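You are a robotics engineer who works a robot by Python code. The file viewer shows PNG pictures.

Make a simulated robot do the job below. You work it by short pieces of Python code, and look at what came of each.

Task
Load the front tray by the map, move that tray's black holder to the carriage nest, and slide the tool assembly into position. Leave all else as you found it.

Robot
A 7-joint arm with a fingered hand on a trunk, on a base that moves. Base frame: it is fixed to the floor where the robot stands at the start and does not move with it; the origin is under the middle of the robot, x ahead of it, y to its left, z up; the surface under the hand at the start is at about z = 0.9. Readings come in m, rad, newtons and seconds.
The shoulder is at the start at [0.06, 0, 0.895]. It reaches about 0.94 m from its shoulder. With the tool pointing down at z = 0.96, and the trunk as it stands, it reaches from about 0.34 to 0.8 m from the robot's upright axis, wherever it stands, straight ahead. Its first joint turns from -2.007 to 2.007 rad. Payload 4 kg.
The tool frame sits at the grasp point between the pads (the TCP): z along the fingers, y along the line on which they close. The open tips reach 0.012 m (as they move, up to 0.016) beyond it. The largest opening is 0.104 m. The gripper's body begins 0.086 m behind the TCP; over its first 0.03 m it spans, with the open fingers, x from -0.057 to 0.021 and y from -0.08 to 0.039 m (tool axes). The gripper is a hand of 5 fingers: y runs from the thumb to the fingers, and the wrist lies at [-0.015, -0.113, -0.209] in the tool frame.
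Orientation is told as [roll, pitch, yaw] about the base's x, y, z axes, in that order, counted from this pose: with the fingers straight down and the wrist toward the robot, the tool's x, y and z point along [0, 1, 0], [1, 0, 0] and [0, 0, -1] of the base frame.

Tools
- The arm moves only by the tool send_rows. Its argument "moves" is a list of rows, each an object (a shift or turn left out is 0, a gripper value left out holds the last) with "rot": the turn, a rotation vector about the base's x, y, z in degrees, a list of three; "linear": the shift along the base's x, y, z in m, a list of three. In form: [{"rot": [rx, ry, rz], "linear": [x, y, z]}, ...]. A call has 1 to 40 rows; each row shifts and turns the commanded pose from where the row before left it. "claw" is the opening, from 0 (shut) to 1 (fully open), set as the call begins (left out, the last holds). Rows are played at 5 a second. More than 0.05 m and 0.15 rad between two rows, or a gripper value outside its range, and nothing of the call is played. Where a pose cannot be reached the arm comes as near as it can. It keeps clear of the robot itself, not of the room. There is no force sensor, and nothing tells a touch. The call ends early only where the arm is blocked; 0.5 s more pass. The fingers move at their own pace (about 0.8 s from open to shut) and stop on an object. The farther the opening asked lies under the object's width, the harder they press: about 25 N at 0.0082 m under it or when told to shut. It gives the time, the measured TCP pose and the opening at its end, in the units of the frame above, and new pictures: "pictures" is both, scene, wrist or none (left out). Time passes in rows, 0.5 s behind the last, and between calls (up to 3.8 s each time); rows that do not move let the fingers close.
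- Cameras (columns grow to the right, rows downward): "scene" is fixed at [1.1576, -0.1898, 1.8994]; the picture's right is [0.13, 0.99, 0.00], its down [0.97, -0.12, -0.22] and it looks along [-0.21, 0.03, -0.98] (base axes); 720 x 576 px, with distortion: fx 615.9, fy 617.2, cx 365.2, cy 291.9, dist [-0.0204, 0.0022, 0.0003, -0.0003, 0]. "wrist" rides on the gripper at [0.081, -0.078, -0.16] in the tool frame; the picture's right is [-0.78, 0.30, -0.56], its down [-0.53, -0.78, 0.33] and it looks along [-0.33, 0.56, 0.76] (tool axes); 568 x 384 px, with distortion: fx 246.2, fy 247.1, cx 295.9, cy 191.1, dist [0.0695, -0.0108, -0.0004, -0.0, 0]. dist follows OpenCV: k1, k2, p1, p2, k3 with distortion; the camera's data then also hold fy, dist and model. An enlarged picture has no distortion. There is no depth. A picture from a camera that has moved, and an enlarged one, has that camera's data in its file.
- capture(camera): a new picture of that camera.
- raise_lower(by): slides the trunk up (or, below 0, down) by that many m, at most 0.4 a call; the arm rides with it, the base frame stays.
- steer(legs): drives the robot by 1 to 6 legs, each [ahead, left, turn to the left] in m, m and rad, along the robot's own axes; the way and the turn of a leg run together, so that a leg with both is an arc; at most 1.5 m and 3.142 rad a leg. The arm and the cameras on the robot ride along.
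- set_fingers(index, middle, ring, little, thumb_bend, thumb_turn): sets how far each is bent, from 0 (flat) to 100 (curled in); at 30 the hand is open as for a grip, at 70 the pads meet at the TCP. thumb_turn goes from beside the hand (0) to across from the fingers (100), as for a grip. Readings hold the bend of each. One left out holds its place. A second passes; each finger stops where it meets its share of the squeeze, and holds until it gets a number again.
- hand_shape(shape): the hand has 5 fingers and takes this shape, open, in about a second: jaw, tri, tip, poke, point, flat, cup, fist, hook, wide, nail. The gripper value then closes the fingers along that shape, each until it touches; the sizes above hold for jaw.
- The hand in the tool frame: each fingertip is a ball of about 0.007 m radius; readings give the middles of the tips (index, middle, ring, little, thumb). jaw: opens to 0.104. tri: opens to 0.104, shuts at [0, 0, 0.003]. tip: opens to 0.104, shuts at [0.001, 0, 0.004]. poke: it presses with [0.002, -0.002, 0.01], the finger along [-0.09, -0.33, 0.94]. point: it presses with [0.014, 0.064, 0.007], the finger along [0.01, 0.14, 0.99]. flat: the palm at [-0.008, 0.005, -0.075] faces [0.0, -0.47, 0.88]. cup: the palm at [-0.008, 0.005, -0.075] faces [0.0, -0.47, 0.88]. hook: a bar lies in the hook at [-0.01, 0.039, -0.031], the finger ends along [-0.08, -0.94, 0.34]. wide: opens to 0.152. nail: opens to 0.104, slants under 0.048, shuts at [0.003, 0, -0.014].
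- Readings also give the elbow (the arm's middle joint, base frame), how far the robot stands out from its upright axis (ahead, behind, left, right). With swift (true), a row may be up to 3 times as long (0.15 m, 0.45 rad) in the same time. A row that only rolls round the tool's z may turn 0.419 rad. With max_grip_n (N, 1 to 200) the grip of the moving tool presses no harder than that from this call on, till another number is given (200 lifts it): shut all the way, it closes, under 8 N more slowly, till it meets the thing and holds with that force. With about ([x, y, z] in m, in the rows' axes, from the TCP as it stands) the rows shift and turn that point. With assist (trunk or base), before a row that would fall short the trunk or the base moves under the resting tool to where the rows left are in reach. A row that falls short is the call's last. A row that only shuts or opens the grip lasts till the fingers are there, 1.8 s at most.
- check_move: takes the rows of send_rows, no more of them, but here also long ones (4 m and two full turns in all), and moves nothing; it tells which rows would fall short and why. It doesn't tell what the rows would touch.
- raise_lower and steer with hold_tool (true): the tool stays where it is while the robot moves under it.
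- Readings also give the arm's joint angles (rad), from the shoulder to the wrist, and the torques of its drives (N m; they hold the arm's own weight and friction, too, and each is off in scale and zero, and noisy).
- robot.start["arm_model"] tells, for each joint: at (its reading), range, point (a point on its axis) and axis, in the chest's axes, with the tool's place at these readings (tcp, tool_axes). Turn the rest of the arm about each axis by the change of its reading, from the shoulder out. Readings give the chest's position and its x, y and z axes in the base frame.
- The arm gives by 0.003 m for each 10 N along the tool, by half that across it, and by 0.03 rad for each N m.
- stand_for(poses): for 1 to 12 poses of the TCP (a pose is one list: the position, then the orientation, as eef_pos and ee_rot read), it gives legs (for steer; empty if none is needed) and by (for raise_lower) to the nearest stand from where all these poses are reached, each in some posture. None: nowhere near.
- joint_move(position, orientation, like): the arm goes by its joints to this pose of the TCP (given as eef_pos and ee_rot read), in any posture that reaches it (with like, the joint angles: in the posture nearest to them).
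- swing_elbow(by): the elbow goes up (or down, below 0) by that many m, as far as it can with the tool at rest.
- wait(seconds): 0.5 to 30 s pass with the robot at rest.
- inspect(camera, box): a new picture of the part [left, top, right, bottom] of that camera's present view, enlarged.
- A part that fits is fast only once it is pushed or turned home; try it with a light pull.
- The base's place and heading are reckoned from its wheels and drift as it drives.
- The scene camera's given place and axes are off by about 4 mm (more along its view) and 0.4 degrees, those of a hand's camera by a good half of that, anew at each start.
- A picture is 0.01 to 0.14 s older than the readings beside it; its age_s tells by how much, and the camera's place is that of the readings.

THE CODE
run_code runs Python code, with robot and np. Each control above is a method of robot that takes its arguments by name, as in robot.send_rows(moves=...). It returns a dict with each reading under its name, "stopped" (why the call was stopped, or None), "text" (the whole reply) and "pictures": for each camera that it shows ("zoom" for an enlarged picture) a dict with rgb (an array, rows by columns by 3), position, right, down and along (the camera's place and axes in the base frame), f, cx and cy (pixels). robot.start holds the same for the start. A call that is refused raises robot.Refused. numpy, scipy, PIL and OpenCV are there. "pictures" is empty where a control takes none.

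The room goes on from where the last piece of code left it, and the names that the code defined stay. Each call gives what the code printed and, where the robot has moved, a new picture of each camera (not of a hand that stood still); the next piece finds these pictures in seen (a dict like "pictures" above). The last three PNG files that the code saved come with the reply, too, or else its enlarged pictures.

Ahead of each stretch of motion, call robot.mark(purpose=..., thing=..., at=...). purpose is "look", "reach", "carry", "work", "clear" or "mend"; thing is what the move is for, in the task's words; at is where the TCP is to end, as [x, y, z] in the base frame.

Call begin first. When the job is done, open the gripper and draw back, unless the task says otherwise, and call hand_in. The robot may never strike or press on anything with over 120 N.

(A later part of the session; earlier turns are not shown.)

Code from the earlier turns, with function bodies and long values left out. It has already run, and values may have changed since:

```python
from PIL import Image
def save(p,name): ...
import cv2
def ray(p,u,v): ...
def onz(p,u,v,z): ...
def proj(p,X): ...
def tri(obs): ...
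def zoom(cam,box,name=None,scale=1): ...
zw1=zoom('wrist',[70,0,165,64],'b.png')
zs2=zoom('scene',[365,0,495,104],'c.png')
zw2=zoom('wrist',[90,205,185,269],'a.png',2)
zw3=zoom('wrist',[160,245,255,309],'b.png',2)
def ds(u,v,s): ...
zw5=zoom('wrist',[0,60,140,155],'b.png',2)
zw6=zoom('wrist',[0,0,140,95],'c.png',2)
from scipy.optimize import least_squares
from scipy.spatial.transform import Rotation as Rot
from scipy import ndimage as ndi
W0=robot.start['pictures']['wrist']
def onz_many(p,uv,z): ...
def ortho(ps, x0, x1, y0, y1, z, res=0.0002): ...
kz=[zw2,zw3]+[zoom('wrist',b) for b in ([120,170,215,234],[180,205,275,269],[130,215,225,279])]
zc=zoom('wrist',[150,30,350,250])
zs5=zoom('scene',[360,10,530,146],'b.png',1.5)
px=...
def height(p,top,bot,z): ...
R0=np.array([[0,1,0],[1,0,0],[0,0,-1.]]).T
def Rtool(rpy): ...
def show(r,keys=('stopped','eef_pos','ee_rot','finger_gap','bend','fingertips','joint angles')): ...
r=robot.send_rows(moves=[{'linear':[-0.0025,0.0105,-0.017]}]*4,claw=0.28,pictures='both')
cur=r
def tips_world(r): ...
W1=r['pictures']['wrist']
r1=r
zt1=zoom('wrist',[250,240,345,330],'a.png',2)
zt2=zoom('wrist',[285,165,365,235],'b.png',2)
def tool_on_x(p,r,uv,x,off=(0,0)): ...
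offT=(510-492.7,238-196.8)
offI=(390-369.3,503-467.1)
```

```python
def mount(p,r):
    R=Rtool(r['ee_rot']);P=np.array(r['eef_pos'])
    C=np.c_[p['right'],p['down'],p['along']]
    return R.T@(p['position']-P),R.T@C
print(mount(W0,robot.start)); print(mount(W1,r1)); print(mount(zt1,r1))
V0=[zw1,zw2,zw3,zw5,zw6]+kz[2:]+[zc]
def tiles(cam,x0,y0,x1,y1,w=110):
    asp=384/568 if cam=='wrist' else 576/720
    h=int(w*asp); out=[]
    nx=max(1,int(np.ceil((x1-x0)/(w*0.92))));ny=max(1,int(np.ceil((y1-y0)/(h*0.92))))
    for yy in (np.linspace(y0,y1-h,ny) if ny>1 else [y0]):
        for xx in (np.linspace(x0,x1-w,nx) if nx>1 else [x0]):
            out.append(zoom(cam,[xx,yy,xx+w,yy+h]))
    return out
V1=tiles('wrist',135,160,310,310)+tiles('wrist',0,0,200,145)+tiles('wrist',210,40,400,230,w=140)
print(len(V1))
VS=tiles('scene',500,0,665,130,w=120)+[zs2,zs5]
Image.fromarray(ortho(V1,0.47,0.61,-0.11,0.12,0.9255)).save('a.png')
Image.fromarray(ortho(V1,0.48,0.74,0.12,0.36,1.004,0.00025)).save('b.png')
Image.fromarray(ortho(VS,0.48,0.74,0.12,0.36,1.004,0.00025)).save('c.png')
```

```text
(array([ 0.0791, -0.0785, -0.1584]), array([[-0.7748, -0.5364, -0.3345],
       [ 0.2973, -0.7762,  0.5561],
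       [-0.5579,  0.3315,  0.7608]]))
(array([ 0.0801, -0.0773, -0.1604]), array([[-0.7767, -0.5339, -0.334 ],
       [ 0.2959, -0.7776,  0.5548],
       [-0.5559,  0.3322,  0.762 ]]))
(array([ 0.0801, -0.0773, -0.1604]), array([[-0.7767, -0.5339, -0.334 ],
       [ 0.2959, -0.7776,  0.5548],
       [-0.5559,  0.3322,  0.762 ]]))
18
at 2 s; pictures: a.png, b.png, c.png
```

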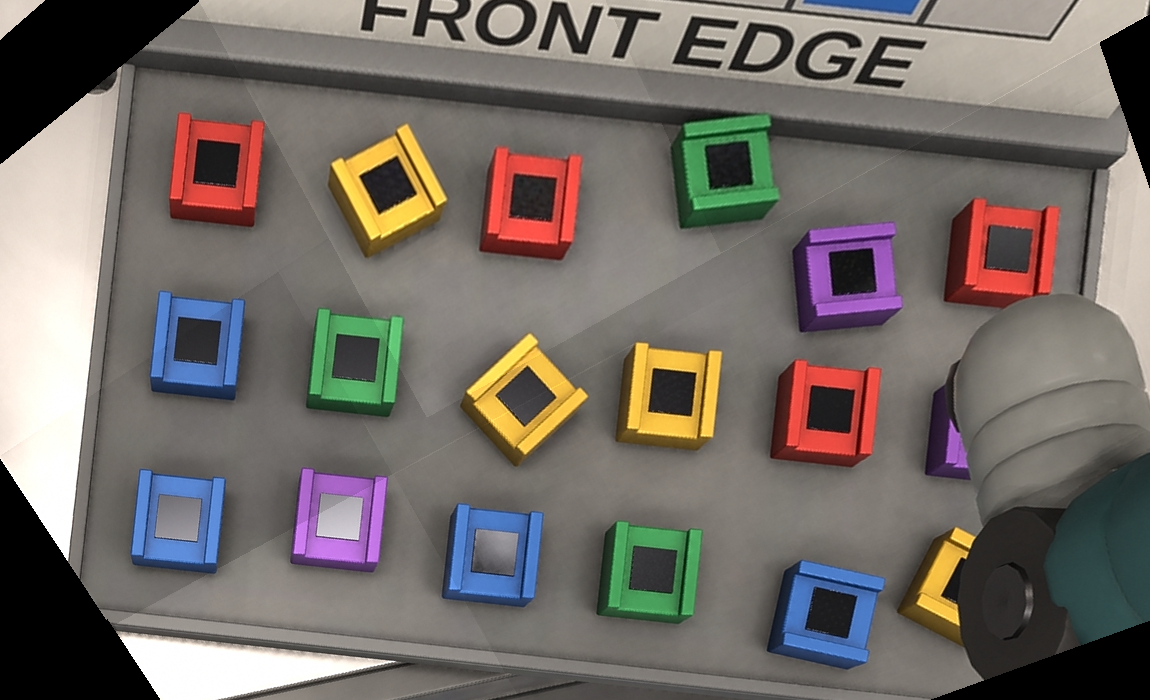

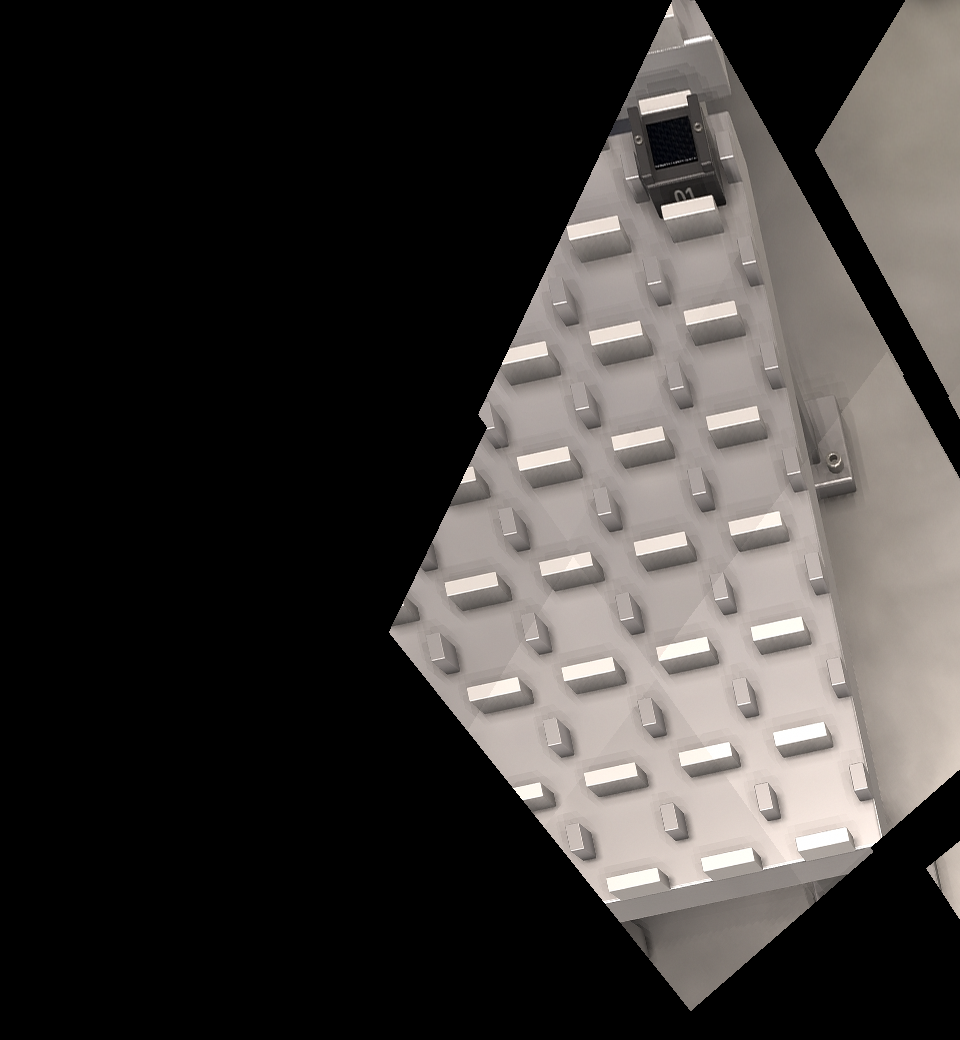

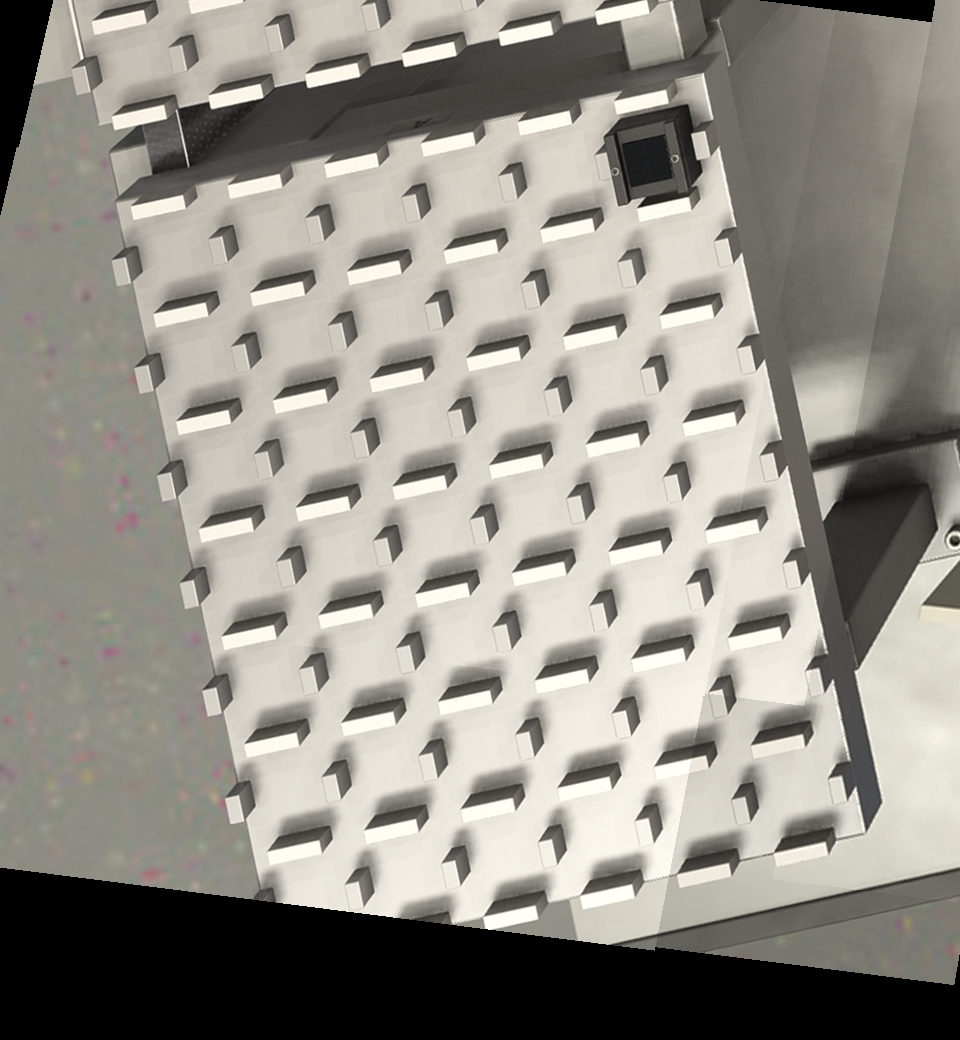

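```python
class View:
    def __init__(s,tiles,r=None,cam='wrist'):
        s.t=list(tiles); s.r=r; s.cam=cam; p=tiles[0]
        s.p0=np.array(p['position'],float); C=np.c_[p['right'],p['down'],p['along']]
        s.C0=Rot.from_matrix(C).as_matrix(); s.p=s.p0.copy(); s.C=s.C0.copy(); s.obs={}
    def norm(s,X):
        q=(np.atleast_2d(X)-s.p)@s.C; return q[:,:2]/q[:,2:3]
    def px(s,t,X):
        n=s.norm(X); return n*t['f']+[t['cx'],t['cy']]
    def back(s,n,z):
        d=s.C@np.r_[n,1.]; return s.p+d*(z-s.p[2])/d[2]
    def patch(s,O,e1,e2,h1,h2,res=0.0001,full=True):
        a=np.arange(-round(h1/res),round(h1/res)+1)*res;b=np.arange(-round(h2/res),round(h2/res)+1)*res
        A,B=np.meshgrid(a,b,indexing='ij');X=O+A.reshape(-1,1)*e1+B.reshape(-1,1)*e2
        if ((X-s.p)@s.C)[:,2].min()<0.02: return None
        n=s.norm(X); out=np.zeros(A.shape+(3,),np.uint8); got=np.zeros(A.shape,bool)
        c=[]
        for t in s.t:
            uv=n*t['f']+[t['cx'],t['cy']];h,w=t['rgb'].shape[:2]
            m=(uv[:,0]>1)&(uv[:,0]<w-2)&(uv[:,1]>1)&(uv[:,1]<h-2)
            if m.any(): c.append((round(t['f']/400),m.mean(),t,uv,m))
        for _,_,t,uv,m in sorted(c,key=lambda x:x[:2]):
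            uv=uv.astype(np.float32).reshape(A.shape+(2,));m=m.reshape(A.shape)
            im=cv2.remap(t['rgb'].astype(np.uint8),uv[...,0],uv[...,1],cv2.INTER_CUBIC)
            out[m]=im[m];got|=m
        if full and got.mean()<0.999: return None
        return out
    def ortho(s,x0,x1,y0,y1,z,res=0.0002):
        return s.patch(np.array([(x0+x1)/2,(y0+y1)/2,z]),np.array([-1.,0,0]),np.array([0,-1.,0]),(x1-x0)/2,(y1-y0)/2,res,False)
def chan(im,kind):
    im=im.astype(np.float32)
    if kind=='bright': return im.mean(2)
    sat=(im.max(2)-im.min(2))
    return sat if kind=='sat' else -sat
def rectfit(F,l1,l2,res,search,minq):
    # F high inside the rectangle l1 x l2; returns offset (m), sizes, angle, quality
    F=ndi.gaussian_filter(F,1.2); g0=np.gradient(F,axis=0);g1=np.gradient(F,axis=1)
    n0,n1=F.shape;c0,c1=n0//2,n1//2;a=int(round(l1/2/res));b=int(round(l2/2/res));S=int(search/res)
    cap=lambda g:np.sqrt(np.clip(g,0,None))
    sm=lambda g,ax,L:ndi.gaussian_filter1d(ndi.uniform_filter1d(g,max(3,int(1.5*L)),axis=ax),2,axis=1-ax)
    E=[sm(cap(g0),1,b),sm(cap(-g0),1,b),sm(cap(g1),0,a),sm(cap(-g1),0,a)]
    sl=lambda e,i,j:e[c0+i-S:c0+i+S+1,c1+j-S:c1+j+S+1]
    sc=(sl(E[0],-a,0)*sl(E[1],a,0)*sl(E[2],0,-b)*sl(E[3],0,b))
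    i,j=np.unravel_index(sc.argmax(),sc.shape);i+=c0-S;j+=c1-S
    lines=[];q=[]
    for g,ax,pos,cen,L in ((g0,0,i-a,j,b),(-g0,0,i+a,j,b),(g1,1,j-b,i,a),(-g1,1,j+b,i,a)):
        G=g if ax==0 else g.T; ts=np.arange(cen-int(.7*L),cen+int(.7*L)+1);w=7
        blk=G[pos-w:pos+w+1][:,ts];k=np.clip(blk.argmax(0),1,2*w-1);ii=np.arange(len(ts))
        y0,y1,y2=blk[k-1,ii],blk[k,ii],blk[k+1,ii];den=y0-2*y1+y2
        d=np.clip(np.where(np.abs(den)>1e-6,.5*(y0-y2)/np.where(np.abs(den)>1e-6,den,1),0),-1,1);e=pos-w+k+d
        co=np.polyfit(ts-cen,e,1);rs=e-np.polyval(co,ts-cen);ok=np.abs(rs)<=max(1.0,np.percentile(np.abs(rs),70))
        co=np.polyfit(ts[ok]-cen,e[ok],1);lines.append(co);q.append((np.median(y1),np.std(rs)))
    o1=((lines[0][1]+lines[1][1])/2-c0)*res;o2=((lines[2][1]+lines[3][1])/2-c1)*res
    s1=(lines[1][1]-lines[0][1])*res;s2=(lines[3][1]-lines[2][1])*res
    ang=((lines[2][0]+lines[3][0])*a**3-(lines[0][0]+lines[1][0])*b**3)/2/(a**3+b**3)
    good=min(x[0] for x in q)>minq and max(x[1] for x in q)<1.8 and abs(s1-l1)<0.0008 and abs(s2-l2)<0.0008
    return o1,o2,s1,s2,ang,good
def e12(yaw): return np.array([np.cos(yaw),np.sin(yaw),0]),np.array([-np.sin(yaw),np.cos(yaw),0])
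def measure(v,O,e1,e2,l1,l2,kind,search,minq):
    im=v.patch(O,e1,e2,l1/2+search+0.0012,l2/2+search+0.0012)
    if im is None: return None
    o1,o2,s1,s2,ang,good=rectfit(chan(im,kind),l1,l2,0.0001,search,minq)
    if not good: return None
    return dict(n=v.norm(O+o1*e1+o2*e2)[0],o=(o1,o2),s=(s1,s2),ang=ang,X=O+o1*e1+o2*e2)
v0=View(V0,robot.start);v1=View(V1,r1);vs=View(VS,None,'scene')
yaws={k:-5. for k in px}; yaws.update(Y1=27,G1=95,P1=93,Y2=-46,B4=82,Y4=65)
KIT={k:np.array([0.61-v*.0002,0.12-u*.0002,np.radians(yaws[k])]) for k,(u,v) in px.items()}
ZC=0.9255
for k,h in KIT.items():
    out=[]
    for v in (v0,v1,vs):
        m=measure(v,np.r_[h[:2],ZC],*e12(h[2]),0.009,0.009,'unsat',0.0065 if v is vs else 0.005,3)
        if m: v.obs[('chip',k)]=m
        out.append(None if m is None else np.round(np.r_[np.array(m['o'])*1e3,np.array(m['s'])*1e3,np.degrees(m['ang']+h[2])],2))
    print(k,*out)
```

```text
R1 [-0.24 -0.    8.81  8.65 -5.97] [-1.08  2.86  8.82  8.58 -6.12] None
Y1 [ 0.07 -0.07  8.7   8.65 27.61] [ 0.93  2.97  8.6   8.62 27.55] None
R2 [-0.19  0.07  8.82  8.62 -6.01] [-1.12  3.22  8.8   8.59 -6.14] None
G1 [-0.05  0.17  8.73  8.78 96.86] [ 3.26  0.62  8.77  8.79 96.92] None
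P1 [ 0.14 -0.03  8.74  8.76 95.45] [ 3.56  0.52  8.77  8.72 95.37] None
R3 [-0.11  0.1   8.78  8.71 -5.99] [-1.19  3.51  8.85  8.82 -6.22] None
B1 [ 0.15  0.03  8.78  8.68 -5.96] [-0.56  2.96  8.78  8.6  -6.2 ] None
G2 [-0.03  0.06  8.79  8.69 -6.06] [-0.78  3.1   8.8   8.63 -6.15] None
Y2 [ -0.35   0.04   8.64   8.68 -47.22] [ -3.03   1.88   8.77   8.62 -47.37] None
Y3 [ 0.04  0.12  8.72  8.73 -6.07] [-0.87  3.36  8.72  8.66 -6.27] None
R4 [-0.17  0.12  8.77  8.73 -6.02] [-1.1   3.49  8.75  8.72 -6.19] None
P2 [-0.14  0.12  8.75  8.73 -5.96] None None
B2 [-0.05  0.02  8.79  8.79 -6.17] [-0.62  3.01  8.77  8.68 -6.24] [ 0.65  5.91  9.2   8.93 -6.32]
P3 [-0.13 -0.18  8.8   8.75 -6.13] [-0.76  2.91  8.79  8.7  -6.07] [ 0.81  4.89  9.24  8.89 -5.71]
B3 [-0.03  0.11  8.73  8.66 -6.11] [-0.71  3.29  8.77  8.73 -6.21] [ 0.89  4.39  9.27  8.92 -5.71]
G3 [-0.01  0.14  8.72  8.68 -6.13] [-0.76  3.43  8.73  8.72 -6.11] [ 1.01  3.65  9.32  8.93 -5.95]
B4 [ 0.12  0.58  8.73  8.73 77.5 ] [ 3.49  1.55  8.78  8.75 77.62] [ 2.82 -0.43  8.83  9.57 77.57]
Y4 [ 0.27  0.41  8.66  8.75 62.84] None [ 2.65 -0.17  8.77  9.09 62.91]
at 2 s; pictures: none, as the robot has not moved
```

```python
MAP=["..Y.P.",".B.R.Y","R.G...",".P.Y.B","B...G.",".Y.P.R","G.R.B."]
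M=dict(tray=np.array([0.5305,0.151,1.004,np.radians(12.4),0.0272,0.0245]),zc=0.9255)
def rib(i,j,t=None):
    t=M['tray'] if t is None else t; a,b=e12(t[3]); return t[:3]+i*t[4]*a+j*t[5]*b
def pocket(row,col): return rib(6-row+0.5,5-col)
def cardaxes(c):
    a,b=e12(c[3]); up=np.sin(c[4])*a+np.cos(c[4])*np.array([0,0,1.]); return -up,-b   # down, right
def cell(row,col,c=None):
    c=M['card'] if c is None else c; d,rt=cardaxes(c); return c[:3]+(row-6)*c[5]*d+col*c[6]*rt
pts={(2,0):(226,161),(0,2):(321,171),(6,0):(173,241),(5,5):(311,320),(0,4):(380,222)}
def f(c): return np.r_[np.concatenate([proj(zc,cell(*k,c))[0]-pts[k] for k in pts]),(np.dot(np.array([0.6087,0.086,0.92])-c[:3],np.cross(*cardaxes(c))))*1e4]
s=least_squares(f,[0.61,0.06,0.95,-0.1,0.26,0.023,0.023]);M['card']=s.x;print(s.x,s.fun)
def meas_ribs(v,search=0.004):
    n=0;a,b=e12(M['tray'][3])
    for i in range(8):
        for j in range(6):
            m=measure(v,rib(i,j),a,b,0.0032,0.0128,'bright',search,1.5)
            if m: v.obs[('rib',i,j)]=m;n+=1
    return n
def meas_cells(v,search=0.004):
    n=0;d,rt=cardaxes(M['card'])
    for i in range(7):
        for j in range(6):
            if MAP[i][j]!='.':
                m=measure(v,cell(i,j),d,rt,CELL[0],CELL[1],'sat',search,3)
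                if m: v.obs[('cell',i,j)]=m;n+=1
    return n
d,rt=cardaxes(M['card'])
im=v1.patch(cell(3,2.5),d,rt,0.1,0.1,0.00025,False);Image.fromarray(im).save('a.png')
for v in (v0,v1,vs): print(meas_ribs(v,0.007), np.round(np.array([m['o']+m['s'] for k,m in v.obs.items() if k[0]=='rib'])*1e3,1)[::3])
```

```text
[ 0.6132  0.0546  0.9494 -0.1114  0.263   0.0235  0.0257] [-0.6207  2.1702  1.4038 -0.7011 -0.3996 -1.7095  0.1095  0.4917 -0.5981 -0.3825 -0.    ]
18 [[-0.5  1.1  3.5 13. ]
 [-0.7  0.7  3.6 13. ]
 [-0.8  0.2  3.5 13.1]
 [-1.1  0.1  3.6 13.1]
 [-1.4 -0.1  3.6 13.1]
 [-1.8 -0.3  3.6 13.1]]
16 [[ 0.7  3.2  3.5 13. ]
 [ 0.6  2.7  3.5 13. ]
 [ 0.3  2.5  3.5 13. ]
 [-0.   2.3  3.5 13.1]
 [-0.3  2.1  3.6 13.1]
 [-1.2  2.3  3.7 13.5]]
0 []
at 2 s; pictures: a.png
```

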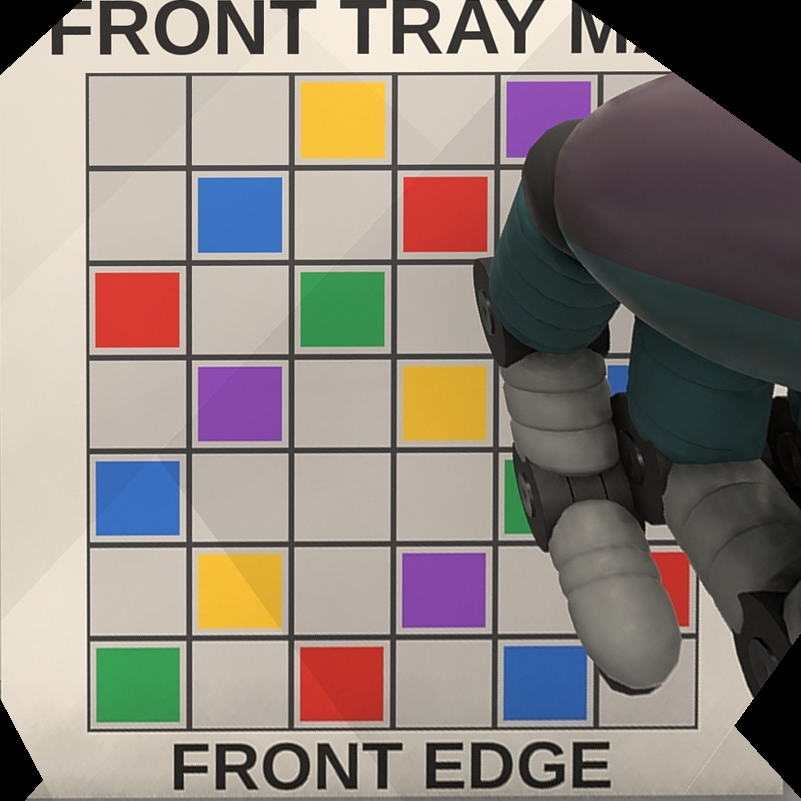

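```python
CELL=(0.0187,0.021)
def meas_ribs(v,search=0.004):
    n=0;a,b=e12(M['tray'][3])
    for i in range(8):
        for j in range(6):
            m=measure(v,rib(i,j),a,b,0.0035,0.013,'bright',search,1.5)
            if m: v.obs[('rib',i,j)]=m;n+=1
    return n
for v in (v0,v1): print(meas_ribs(v,0.005),meas_cells(v,0.004))
vs.p=vs.p0+np.array([0,-0.006,0]); print(meas_ribs(vs,0.004))
def ballfit(t,pts,s=2):
    d=np.array([[(ds(u,v,s)[0]-t['cx'])/t['f'],(ds(u,v,s)[1]-t['cy'])/t['f'],1] for u,v in pts]);d/=np.linalg.norm(d,axis=1)[:,None]
    w=np.linalg.lstsq(d,np.ones(len(d)),rcond=None)[0];ca=1/np.linalg.norm(w)
    return w*ca,np.sqrt(1-ca*ca)
BALL=[]
for t,pts,i in ((zt1,[(412,230),(420,195),(440,167),(470,146),(500,138),(535,140),(565,153),(590,178),(608,215)],4),(zt2,[(293,505),(298,545),(315,575),(340,593),(370,600),(405,599),(440,584),(470,555)],0)):
    d,sn=ballfit(t,pts);X=np.array(r1['fingertips'][i]);D=np.linalg.norm(X-[0.08,-0.078,-0.16]);print(d,sn*D);BALL.append((X,d))
TC0=np.array([0.080,-0.078,-0.1597]);RC0=Rot.from_matrix(mount(W1,r1)[1]).as_matrix()
CAL=dict(t=TC0.copy(),R=RC0.copy())
def pt(key,m):
    if key[0]=='rib': return rib(key[1],key[2],m['tray'])
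    if key[0]=='cell': return cell(key[1],key[2],m['card'])
    if key[0]=='chip': return np.r_[m['kit'][key[1]],m['zc']]
    return m['pts'][key]
rv=lambda w:Rot.from_rotvec(w).as_matrix()
lg=lambda R:Rot.from_matrix(R).as_rotvec()
def BA(views,verbose=True):
    names=sorted({k[1] for v in views for k in v.obs if k[0]=='chip'})
    x0=np.r_[M['tray'],M['card'],M['zc'],np.concatenate([KIT[k][:2] for k in names]),CAL['t'],lg(RC0.T@CAL['R']),np.zeros(6),np.concatenate([np.r_[v.p,lg(v.C0.T@v.C)] for v in views])]
    n=14+2*len(names)
    def un(x):
        return dict(tray=x[:6],card=x[6:13],zc=x[13],kit={k:x[14+2*i:16+2*i] for i,k in enumerate(names)})
    def res(x,det=False):
        m=un(x);tc=x[n:n+3];Rc=RC0@rv(x[n+3:n+6]);gb=x[n+6:n+12];out=[(tc-TC0)/0.003,x[n+3:n+6]/0.005,gb[:3]/0.003,gb[3:]/0.005];D=[]
        for X,d in BALL:
            q=Rc.T@(X-tc);out.append((q-d*np.dot(q,d))/0.0005)
        for i,v in enumerate(views):
            y=x[n+12+6*i:n+18+6*i];p=y[:3];C=v.C0@rv(y[3:])
            ks=list(v.obs);q=(np.array([pt(k,m) for k in ks])-p)@C
            e=(q[:,:2]/q[:,2:3]-np.array([v.obs[k]['n'] for k in ks]))*q[:,2:3]
            out.append(e.ravel()/0.00007)
            if v.cam=='scene':
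                out+=[(p-v.p0)/0.005,y[3:]/0.007];D.append((np.sqrt((e**2).mean())*1e3,len(ks),(p-v.p0)*1e3,y[3:]*1e3))
            else:
                Rt=C@Rc.T;P=p-Rt@tc
                a=P-v.r['eef_pos'];b=lg(Rt@Rtool(v.r['ee_rot']).T)
                out+=[a/0.0006,b/0.0018,(C.T@(p-v.p0)-gb[:3])/0.001,(y[3:]-gb[3:])/0.0018];D.append((np.sqrt((e**2).mean())*1e3,len(ks),a*1e3,b*1e3))
        return D if det else np.concatenate(out)
    s=least_squares(res,x0,loss='soft_l1',f_scale=2.5,x_scale=0.001);x=s.x;m=un(x)
    M['tray']=m['tray'].copy();M['card']=m['card'].copy();M['zc']=m['zc']
    for k in names: KIT[k][:2]=m['kit'][k]
    CAL['t']=x[n:n+3].copy();CAL['R']=RC0@rv(x[n+3:n+6])
    for i,v in enumerate(views):
        y=x[n+12+6*i:n+18+6*i];v.p=y[:3].copy();v.C=v.C0@rv(y[3:])
    if verbose:
        sd=np.sqrt(np.diag(np.linalg.inv(s.jac.T@s.jac)))
        print('tray',M['tray'].round(5),'card',M['card'],'zc',M['zc'],'sd',sd[[0,1,2,13]]*1e3)
        print('mount',CAL['t'],x[n+3:n+6],'sd',sd[n:n+6]*1e3,'bias',x[n+6:n+12])
        for d in res(x,True): print('rms %.3f n %d'%d[:2],d[2].round(2),d[3].round(1))
BA([v0,v1,vs])
print(meas_ribs(vs,0.002));BA([v0,v1,vs])
```

```text
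19 4
17 13
44
[-0.0194  0.2942  0.9555] 0.007696081990126057
[0.0494 0.0817 0.9954] 0.0066865833334608235
tray [0.5348 0.1578 0.9998 0.2101 0.0274 0.0246] card [ 0.6193  0.0576  0.9431 -0.1072  0.2443  0.0241  0.026 ] zc 0.9145159053864151 sd [1.0688 1.0015 1.8995 2.1742]
mount [ 0.0818 -0.0748 -0.1596] [ 0.0008 -0.0015 -0.0003] sd [0.878  0.8078 1.3964 1.9686 1.6142 2.4128] bias [-0.0006 -0.0034  0.0008  0.0002 -0.0021  0.0009]
rms 0.024 n 41 [-0.38  0.   -0.49] [-0.2  0.1  0.4]
rms 0.019 n 46 [ 0.25 -0.1   0.45] [ 0.3  0.1 -0.3]
rms 0.014 n 50 [0.96 1.87 2.29] [-7.9 -4.3  3. ]
45
tray [0.5348 0.1578 0.9998 0.2101 0.0274 0.0246] card [ 0.6193  0.0576  0.9431 -0.1073  0.2443  0.0241  0.026 ] zc 0.9145155936527642 sd [1.0689 1.0014 1.8995 2.1742]
mount [ 0.0818 -0.0748 -0.1596] [ 0.0008 -0.0014 -0.0003] sd [0.8779 0.8078 1.3963 1.9683 1.6141 2.4127] bias [-0.0006 -0.0034  0.0008  0.0002 -0.0021  0.0009]
rms 0.024 n 41 [-0.38  0.   -0.49] [-0.2  0.1  0.4]
rms 0.019 n 46 [ 0.25 -0.1   0.45] [ 0.3  0.1 -0.3]
rms 0.014 n 51 [0.99 1.9  2.26] [-7.9 -4.3  2.9]
at 2 s; pictures: none, as the robot has not moved
```

```python
for k in KIT:
    a=[]
    for v in (v0,v1):
        m=measure(v,np.r_[KIT[k][:2],M['zc']],*e12(KIT[k][2]),0.009,0.009,'unsat',0.002,3)
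        if m: a.append(m['ang']); sz=m['s']
    KIT[k][2]+=np.mean(a); print(k,KIT[k][:2],round(np.degrees(KIT[k][2]),1),np.round(np.array(sz)*1e3,2))
ky=np.radians(-6.1);ka,kb=e12(ky);KO=np.array([0.535,0.0,0.0])
def kitview(v,z): 
    im=v.patch(np.r_[KO[:2],z],-ka,-kb,0.08,0.115,0.0002,False); return im
Image.fromarray(kitview(v0,0.911)).save('a.png');Image.fromarray(kitview(v1,0.911)).save('b.png');Image.fromarray(kitview(vs,0.911)).save('c.png')
for k in KIT: print(k,np.round([(KIT[k][:2]-KO[:2])@ka[:2]*1e3,(KIT[k][:2]-KO[:2])@kb[:2]*1e3],1),end='; ')
c=M['card'];d,rt=cardaxes(c);print('card at z=.915', (c[:3]+d*(c[2]-0.915)/-d[2]-KO)@ka)
```

```text
R1 [0.5854 0.0788] -6.1 [9.13 8.88]
Y1 [0.5809 0.0433] 27.5 [8.91 8.93]
R2 [0.5783 0.0133] -6.1 [9.11 8.89]
G1 [ 0.5851 -0.0273] 96.8 [9.01 9.06]
P1 [ 0.563  -0.0528] 95.4 [9.07 9.03]
R3 [ 0.5677 -0.085 ] -6.1 [9.15 9.11]
B1 [0.5487 0.0827] -6.1 [9.09 8.9 ]
G2 [0.5451 0.05  ] -6.1 [9.1  8.92]
Y2 [0.5373 0.0147] -47.3 [9.06 8.92]
Y3 [ 0.5381 -0.0155] -6.1 [9.02 8.95]
R4 [ 0.5345 -0.0483] -6.2 [9.05 9.02]
P2 [ 0.531 -0.081] -6.0 [9.01 8.99]
B2 [0.512  0.0867] -6.2 [9.07 8.99]
P3 [0.5122 0.0533] -6.1 [9.09 9.01]
B3 [0.5049 0.0212] -6.2 [9.07 9.04]
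G3 [ 0.5014 -0.0116] -6.1 [9.03 9.02]
B4 [ 0.4925 -0.0484] 77.6 [9.07 9.05]
Y4 [ 0.4979 -0.0772] 62.8 [8.91 9.01]
R1 [41.7 83.7]; Y1 [41.1 47.9]; R2 [41.7 17.8]; G1 [ 52.7 -21.8]; P1 [ 33.4 -49.6]; R3 [ 41.6 -81. ]; B1 [ 4.8 83.7]; G2 [ 4.8 50.8]; Y2 [ 0.7 14.9]; Y3 [  4.7 -15.1]; R4 [  4.7 -48. ]; P2 [  4.7 -81. ]; B2 [-32.1  83.7]; P3 [-28.3  50.5]; B3 [-32.2  17.8]; G3 [-32.2 -15.1]; B4 [-37.1 -52.7]; Y4 [-28.7 -80.7]; card at z=.915 0.07067583066734112
at 2 s; pictures: a.png, b.png, c.png
```

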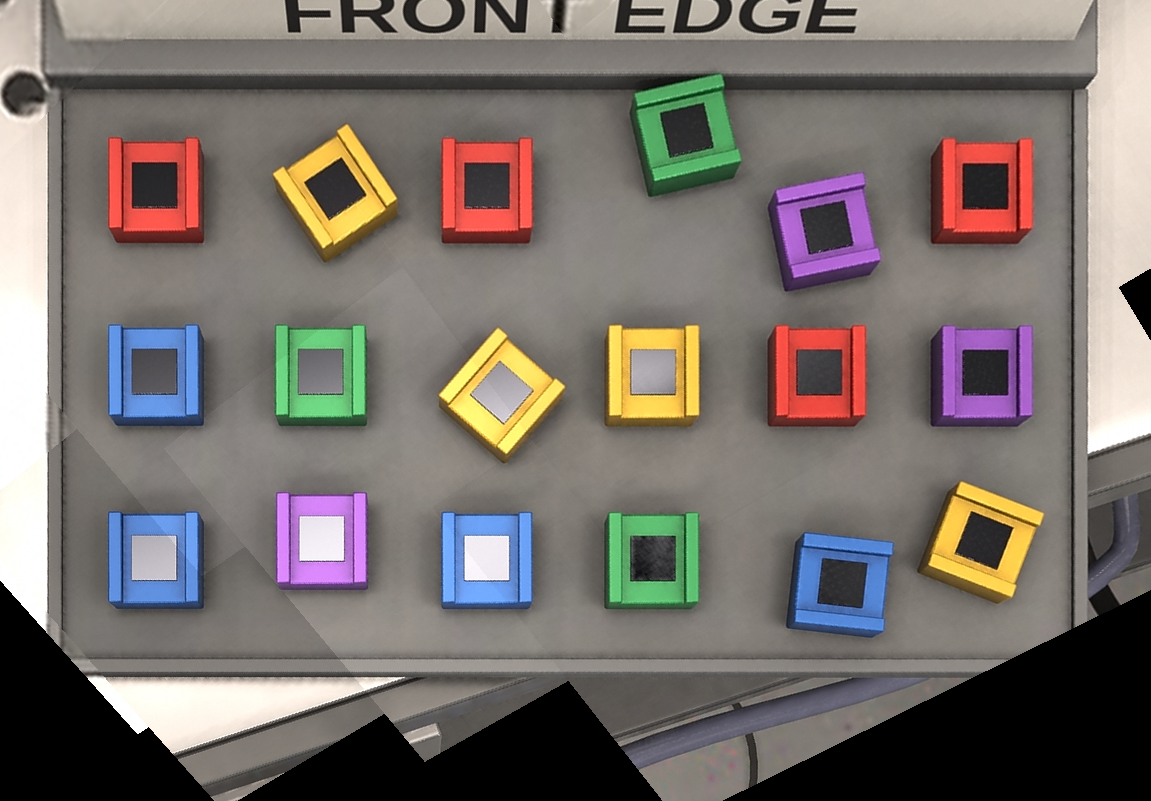

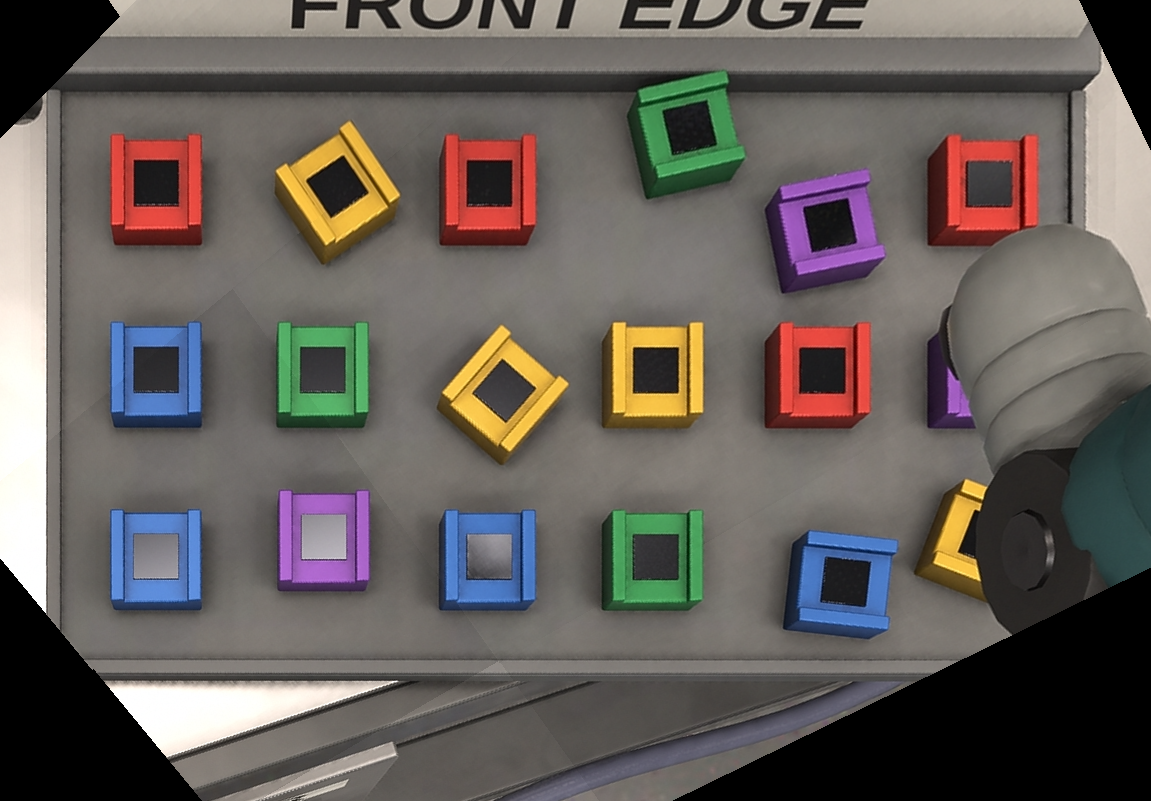

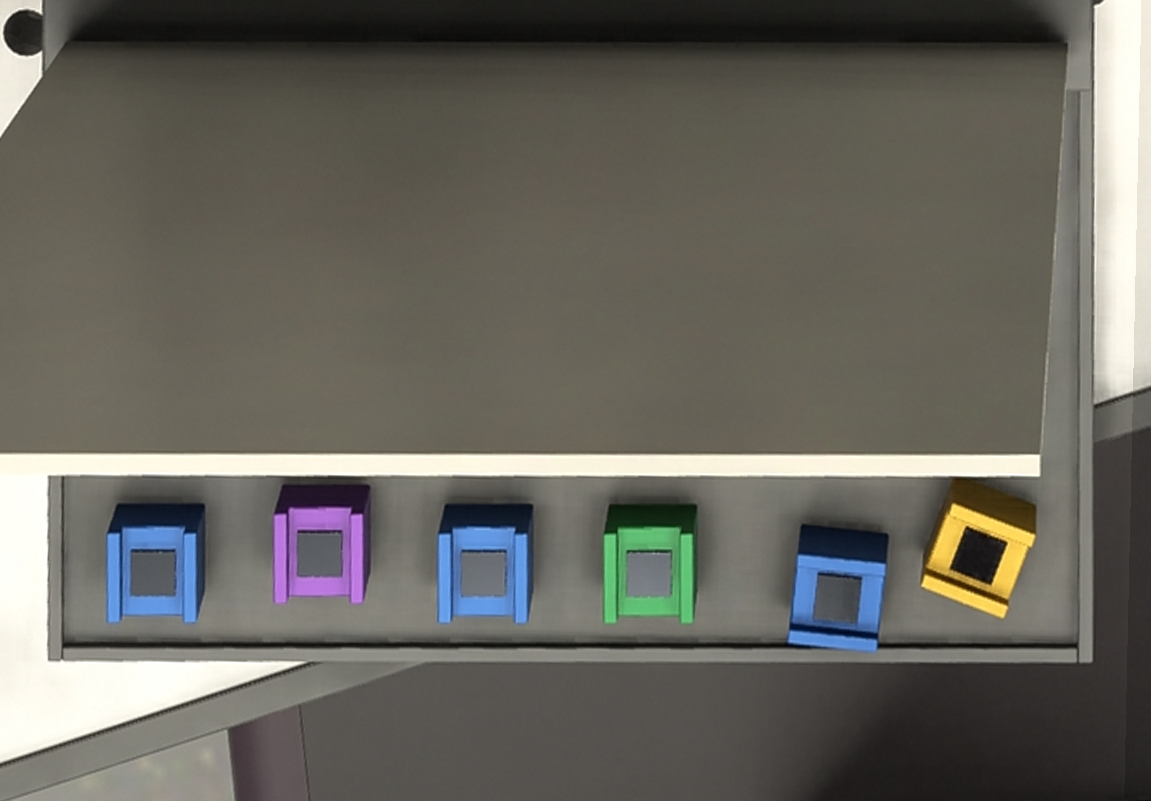

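```python
from scipy.interpolate import PchipInterpolator
def Ryaw(deg,lean=0,tilt=0):
    # tool axes in base; lean: about the grip axis, tilt: about the tool's x
    return Rot.from_euler('z',deg,degrees=True).as_matrix()@Rot.from_euler('x',lean,degrees=True).as_matrix()@Rot.from_euler('y',tilt,degrees=True).as_matrix()@R0
def pose_of(v):
    Rt=v.C@CAL['R'].T; return v.p-Rt@CAL['t'],Rt
def rows_from(poses):
    return [{'linear':(b[0]-a[0]).tolist(),'rot':np.degrees(lg(b[1]@a[1].T)).tolist()} for a,b in zip(poses[:-1],poses[1:])]
def line(P0,Ra,P1,Rb,n):
    w=lg(Rb@Ra.T); s=np.linspace(0,1,n+1); s=0.5*s+0.5*(3*s*s-2*s**3)
    return [(P0+(P1-P0)*k,rv(w*k)@Ra) for k in s]
EST=list(pose_of(v1))
def play(poses,pictures='none',**kw):
    global cur
    rows=rows_from(poses); 
    r=robot.send_rows(moves=rows,pictures=pictures,**kw) if pictures!='none' else robot.send_rows(moves=rows,**kw)
    cur=r; EST[0],EST[1]=poses[-1][0].copy(),poses[-1][1].copy()
    err=np.array(r['eef_pos'])-EST[0]
    if r['stopped'] or np.linalg.norm(err)>0.003: print('!! stopped',r['stopped'],'err mm',err*1e3)
    return r
tgt=np.r_[KIT['B4'][:2],0.955]
robot.mark(purpose='reach',thing='blue holder in the kit',at=[float(tgt[0]),float(tgt[1]),0.92])
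r=robot.hand_shape(shape='tip'); show(r)
r=play(line(*EST,tgt,Ryaw(np.degrees(KIT['B4'][2])-90),5),claw=0.22,pictures='both'); show(r); print(EST[0])
V2=tiles('wrist',150,130,330,330)+tiles('wrist',170,0,400,160,w=140)+[zoom('wrist',[265,175,375,249]),zoom('wrist',[250,235,360,309])]
v2=View(V2,r)
z=zoom('wrist',[220,130,460,340],'a.png',2)
z=zoom('scene',[350,0,450,80],'b.png',1.5)
```

```text
stopped None
eef_pos [0.5029, 0.0011, 1.0708]
ee_rot [-0.002, 0.0, 0.0]
finger_gap 0.092
bend [33.0, 93.0, 95.0, 97.0, 33.0, 97.0]
fingertips [[-0.0001, 0.0553, 0.0034], [-0.01, -0.0042, -0.0469], [-0.025, -0.0068, -0.0554], [-0.0361, -0.0094, -0.0615], [0.0008, -0.0571, 0.002]]
joint angles [0.063, -0.051, 0.016, 1.518, 0.033, 1.03, -0.054]
stopped None
eef_pos [0.4942, -0.0504, 0.9539]
ee_rot [0.001, 0.0, -0.218]
finger_gap 0.0212
bend [70.0, 94.0, 96.0, 97.0, 62.0, 100.0]
fingertips [[0.0012, 0.01, 0.0022], [-0.0087, -0.0034, -0.0498], [-0.0255, -0.0072, -0.0568], [-0.0362, -0.0085, -0.0634], [0.0019, -0.0126, 0.0003]]
joint angles [0.115, -0.056, -0.014, 1.861, -0.079, 0.695, 0.131]
[ 0.4925 -0.0484  0.955 ]
at 5 s; pictures: scene, wrist, a.png, b.png
```

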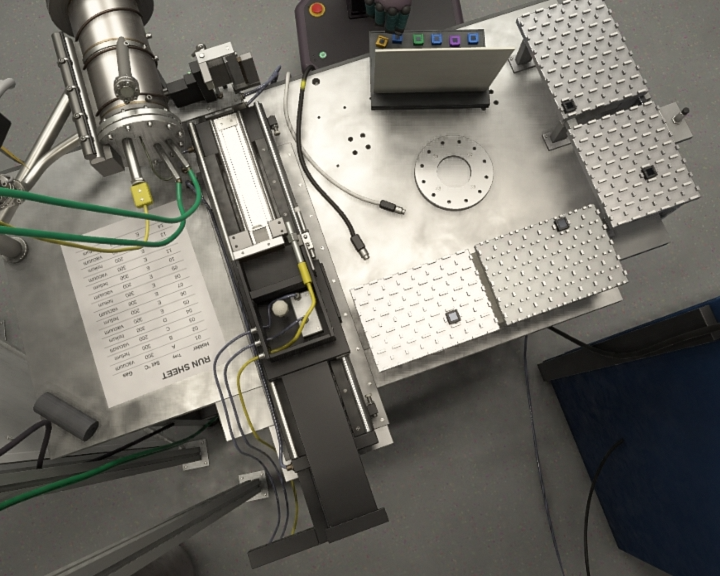

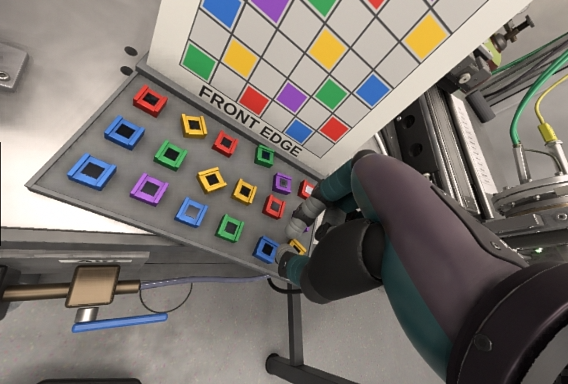

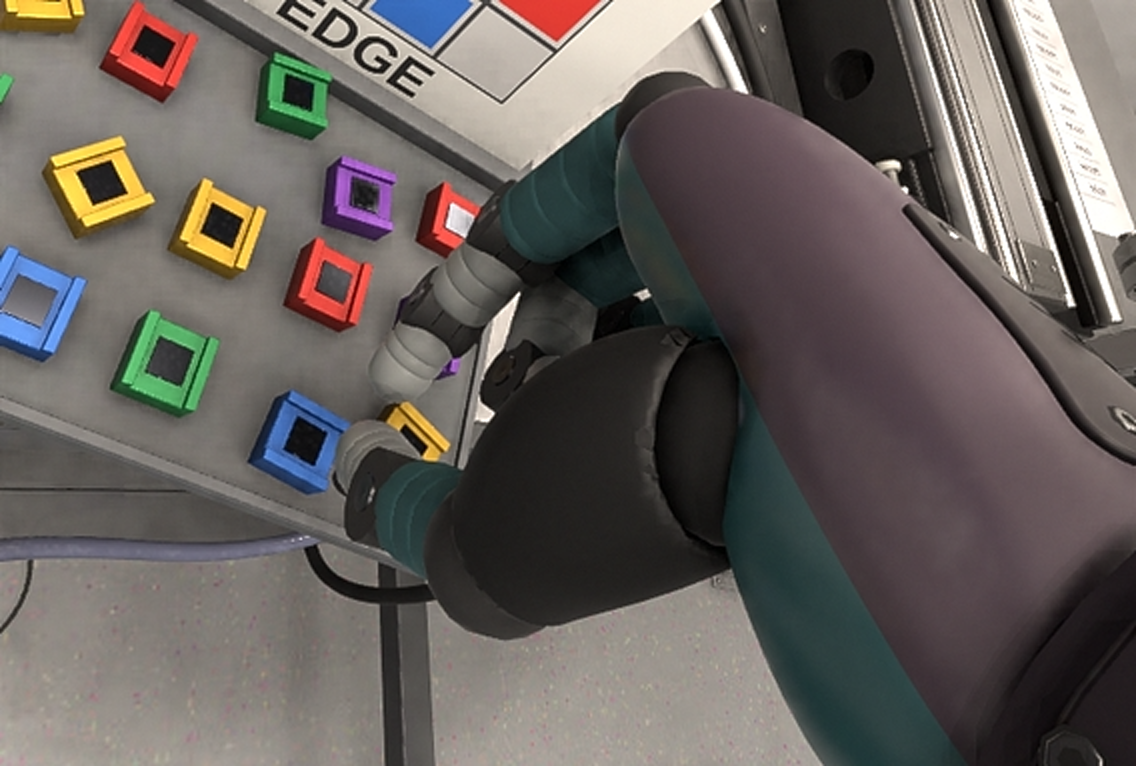

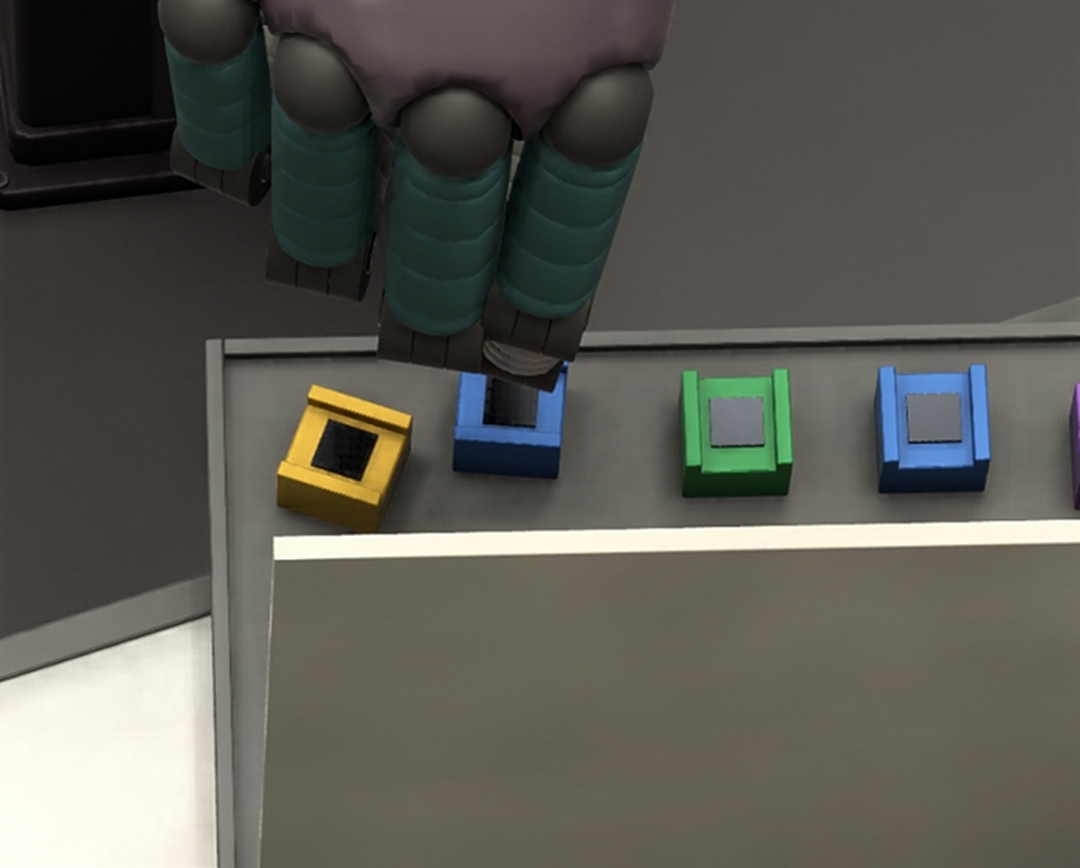

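```python
GONE=set()
def init_view(v):
    Rt=Rtool(v.r['ee_rot']); v.C=Rt@CAL['R']; v.p=np.array(v.r['eef_pos'])+Rt@CAL['t']
def meas_chips(v,search=0.004):
    n=0
    for k,h in KIT.items():
        if k in GONE: continue
        m=measure(v,np.r_[h[:2],M['zc']],*e12(h[2]),0.009,0.009,'unsat',search,3)
        if m: v.obs[('chip',k)]=m;n+=1
    return n
def mdl(): return dict(tray=M['tray'],card=M['card'],zc=M['zc'],kit={k:h[:2] for k,h in KIT.items()},pts=M.get('pts',{}))
def pnp(v,prune=True):
    m=mdl();ks=list(v.obs);X=np.array([pt(k,m) for k in ks]);N=np.array([v.obs[k]['n'] for k in ks])
    Rt=Rtool(v.r['ee_rot']);Cp=Rt@CAL['R'];pp=np.array(v.r['eef_pos'])+Rt@CAL['t']
    def E(y):
        q=(X-y[:3])@(Cp@rv(y[3:]));return (q[:,:2]/q[:,2:3]-N)*q[:,2:3]
    s=least_squares(lambda y:np.r_[E(y).ravel()/0.00006,(y[:3]-pp)/0.003,y[3:]/0.005],np.r_[v.p,lg(Cp.T@v.C)],loss='soft_l1',f_scale=2,x_scale=0.001)
    e=np.linalg.norm(E(s.x),axis=1);v.p=s.x[:3].copy();v.C=Cp@rv(s.x[3:])
    bad=[k for k,x in zip(ks,e) if x>0.0003]
    if bad and prune:
        v.bad={k:round(x*1e3,2) for k,x in zip(ks,e) if x>0.0003}
        for k in bad: del v.obs[k]
        return pnp(v,False)
    return len(ks),float(np.sqrt((e**2).mean())*1e3)
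init_view(v2);print(meas_chips(v2),meas_cells(v2),pnp(v2));print(meas_chips(v2,0.001),meas_cells(v2,0.001),pnp(v2))
VIEWS=[v0,v1,vs,v2];BA(VIEWS)
print(pose_of(v2)[0],lg(pose_of(v2)[1]@R0.T))
zz=zoom('wrist',[265,195,345,275],'a.png',2)
print(v2.px(zz,np.array(cur['fingertips'])@pose_of(v2)[1].T+pose_of(v2)[0])*2+.5)
print(robot.capture(camera='wrist')['text'])
```

```text
11 9 (20, 0.025885037477847615)
11 9 (20, 0.02685392760270996)
tray [0.5352 0.1572 0.9998 0.2107 0.0274 0.0246] card [ 0.6197  0.0571  0.9431 -0.1066  0.2445  0.0241  0.0259] zc 0.9145642125953003 sd [0.9794 0.929  1.547  1.6868]
mount [ 0.0815 -0.0748 -0.1594] [ 0.0014 -0.002  -0.0014] sd [0.8379 0.7761 1.3434 1.8755 1.4578 2.3355] bias [-0.0002 -0.0033  0.0012  0.0005 -0.0019  0.0002]
rms 0.025 n 41 [ 0.06 -0.31 -0.4 ] [-0.4 -0.2 -0.4]
rms 0.019 n 46 [ 0.69 -0.47  0.55] [ 0.2 -0.2 -1.1]
rms 0.014 n 51 [1.27 1.93 1.74] [-7.9 -4.5  2.3]
rms 0.014 n 20 [-1.01  0.71 -0.16] [0.4 0.5 1.9]
[ 0.4932 -0.0497  0.9537] [ 0.0013  0.0005 -0.2161]
[[ 455.927   336.6353]
 [ 955.4855  418.9547]
 [1210.3754  576.2124]
 [1406.4584  657.9782]
 [ 372.751   581.5308]]
taken
at 5 s; pictures: a.png
```

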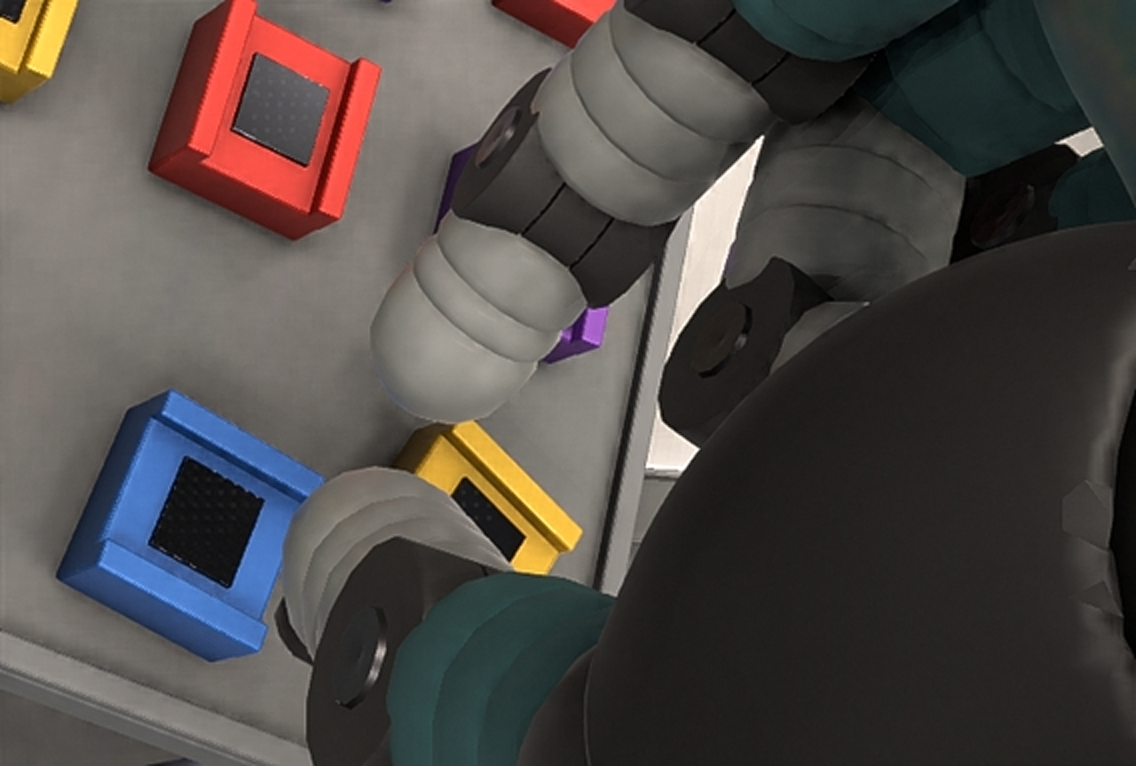

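```python
d,sn=ballfit(zz,[(400,272),(380,303),(371,338),(378,372),(400,402),(430,419),(455,422),(487,415),(515,394)]);print(d,sn*0.2);BALL.append((np.array(cur['fingertips'][0]),d))
d,sn=ballfit(zz,[(283,585),(285,545),(298,510),(320,484),(350,469),(380,467),(412,473)]);print(d,sn*0.19);BALL.append((np.array(cur['fingertips'][4]),d))
BA(VIEWS,False)
EST[:]=pose_of(v2)
Rg=Ryaw(np.degrees(KIT['B4'][2])-90)
tgt=np.r_[KIT['B4'][:2],0.933]-Rg@np.array([0.0015,-0.001,0])
r=play(line(*EST,tgt,Rg,3),claw=0.36,pictures='none'); show(r); print(EST[0])
def kit_tiles(r):
    return tiles('wrist',130,110,320,320,w=130)+[zoom('wrist',[255,185,365,259]),zoom('wrist',[245,225,355,299]),zoom('wrist',[170,0,400,155])]
v3=View(kit_tiles(r),r);init_view(v3);print(meas_chips(v3),meas_cells(v3),pnp(v3),pose_of(v3)[0])
zz=zoom('wrist',[260,195,350,285],'a.png',2)
print(v3.px(zz,np.array(cur['fingertips'])@pose_of(v3)[1].T+pose_of(v3)[0])*2+.5)
z=zoom('scene',[360,0,440,64],'b.png',1.5)
```

```text
[-0.0111  0.1551  0.9878] 0.006888796631862812
[-0.0427  0.2434  0.969 ] 0.007238462000730028
stopped None
eef_pos [0.4919, -0.0505, 0.933]
ee_rot [-0.001, 0.002, -0.218]
finger_gap 0.0369
bend [55.0, 93.0, 95.0, 96.0, 56.0, 100.0]
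fingertips [[0.0, 0.0247, 0.0042], [-0.009, -0.0041, -0.0466], [-0.0245, -0.0065, -0.0552], [-0.0357, -0.0079, -0.0631], [-0.0001, -0.0275, 0.0035]]
joint angles [0.115, -0.042, -0.012, 1.906, -0.087, 0.639, 0.141]
[ 0.4932 -0.0504  0.933 ]
13 7 (20, 0.026126602952546145) [ 0.4921 -0.0491  0.934 ]
[[ 512.4967  177.3913]
 [ 881.718   387.35  ]
 [1111.712   496.1026]
 [1303.5453  570.0256]
 [ 336.3267  692.7827]]
at 7 s; pictures: scene, wrist, a.png, b.png
```

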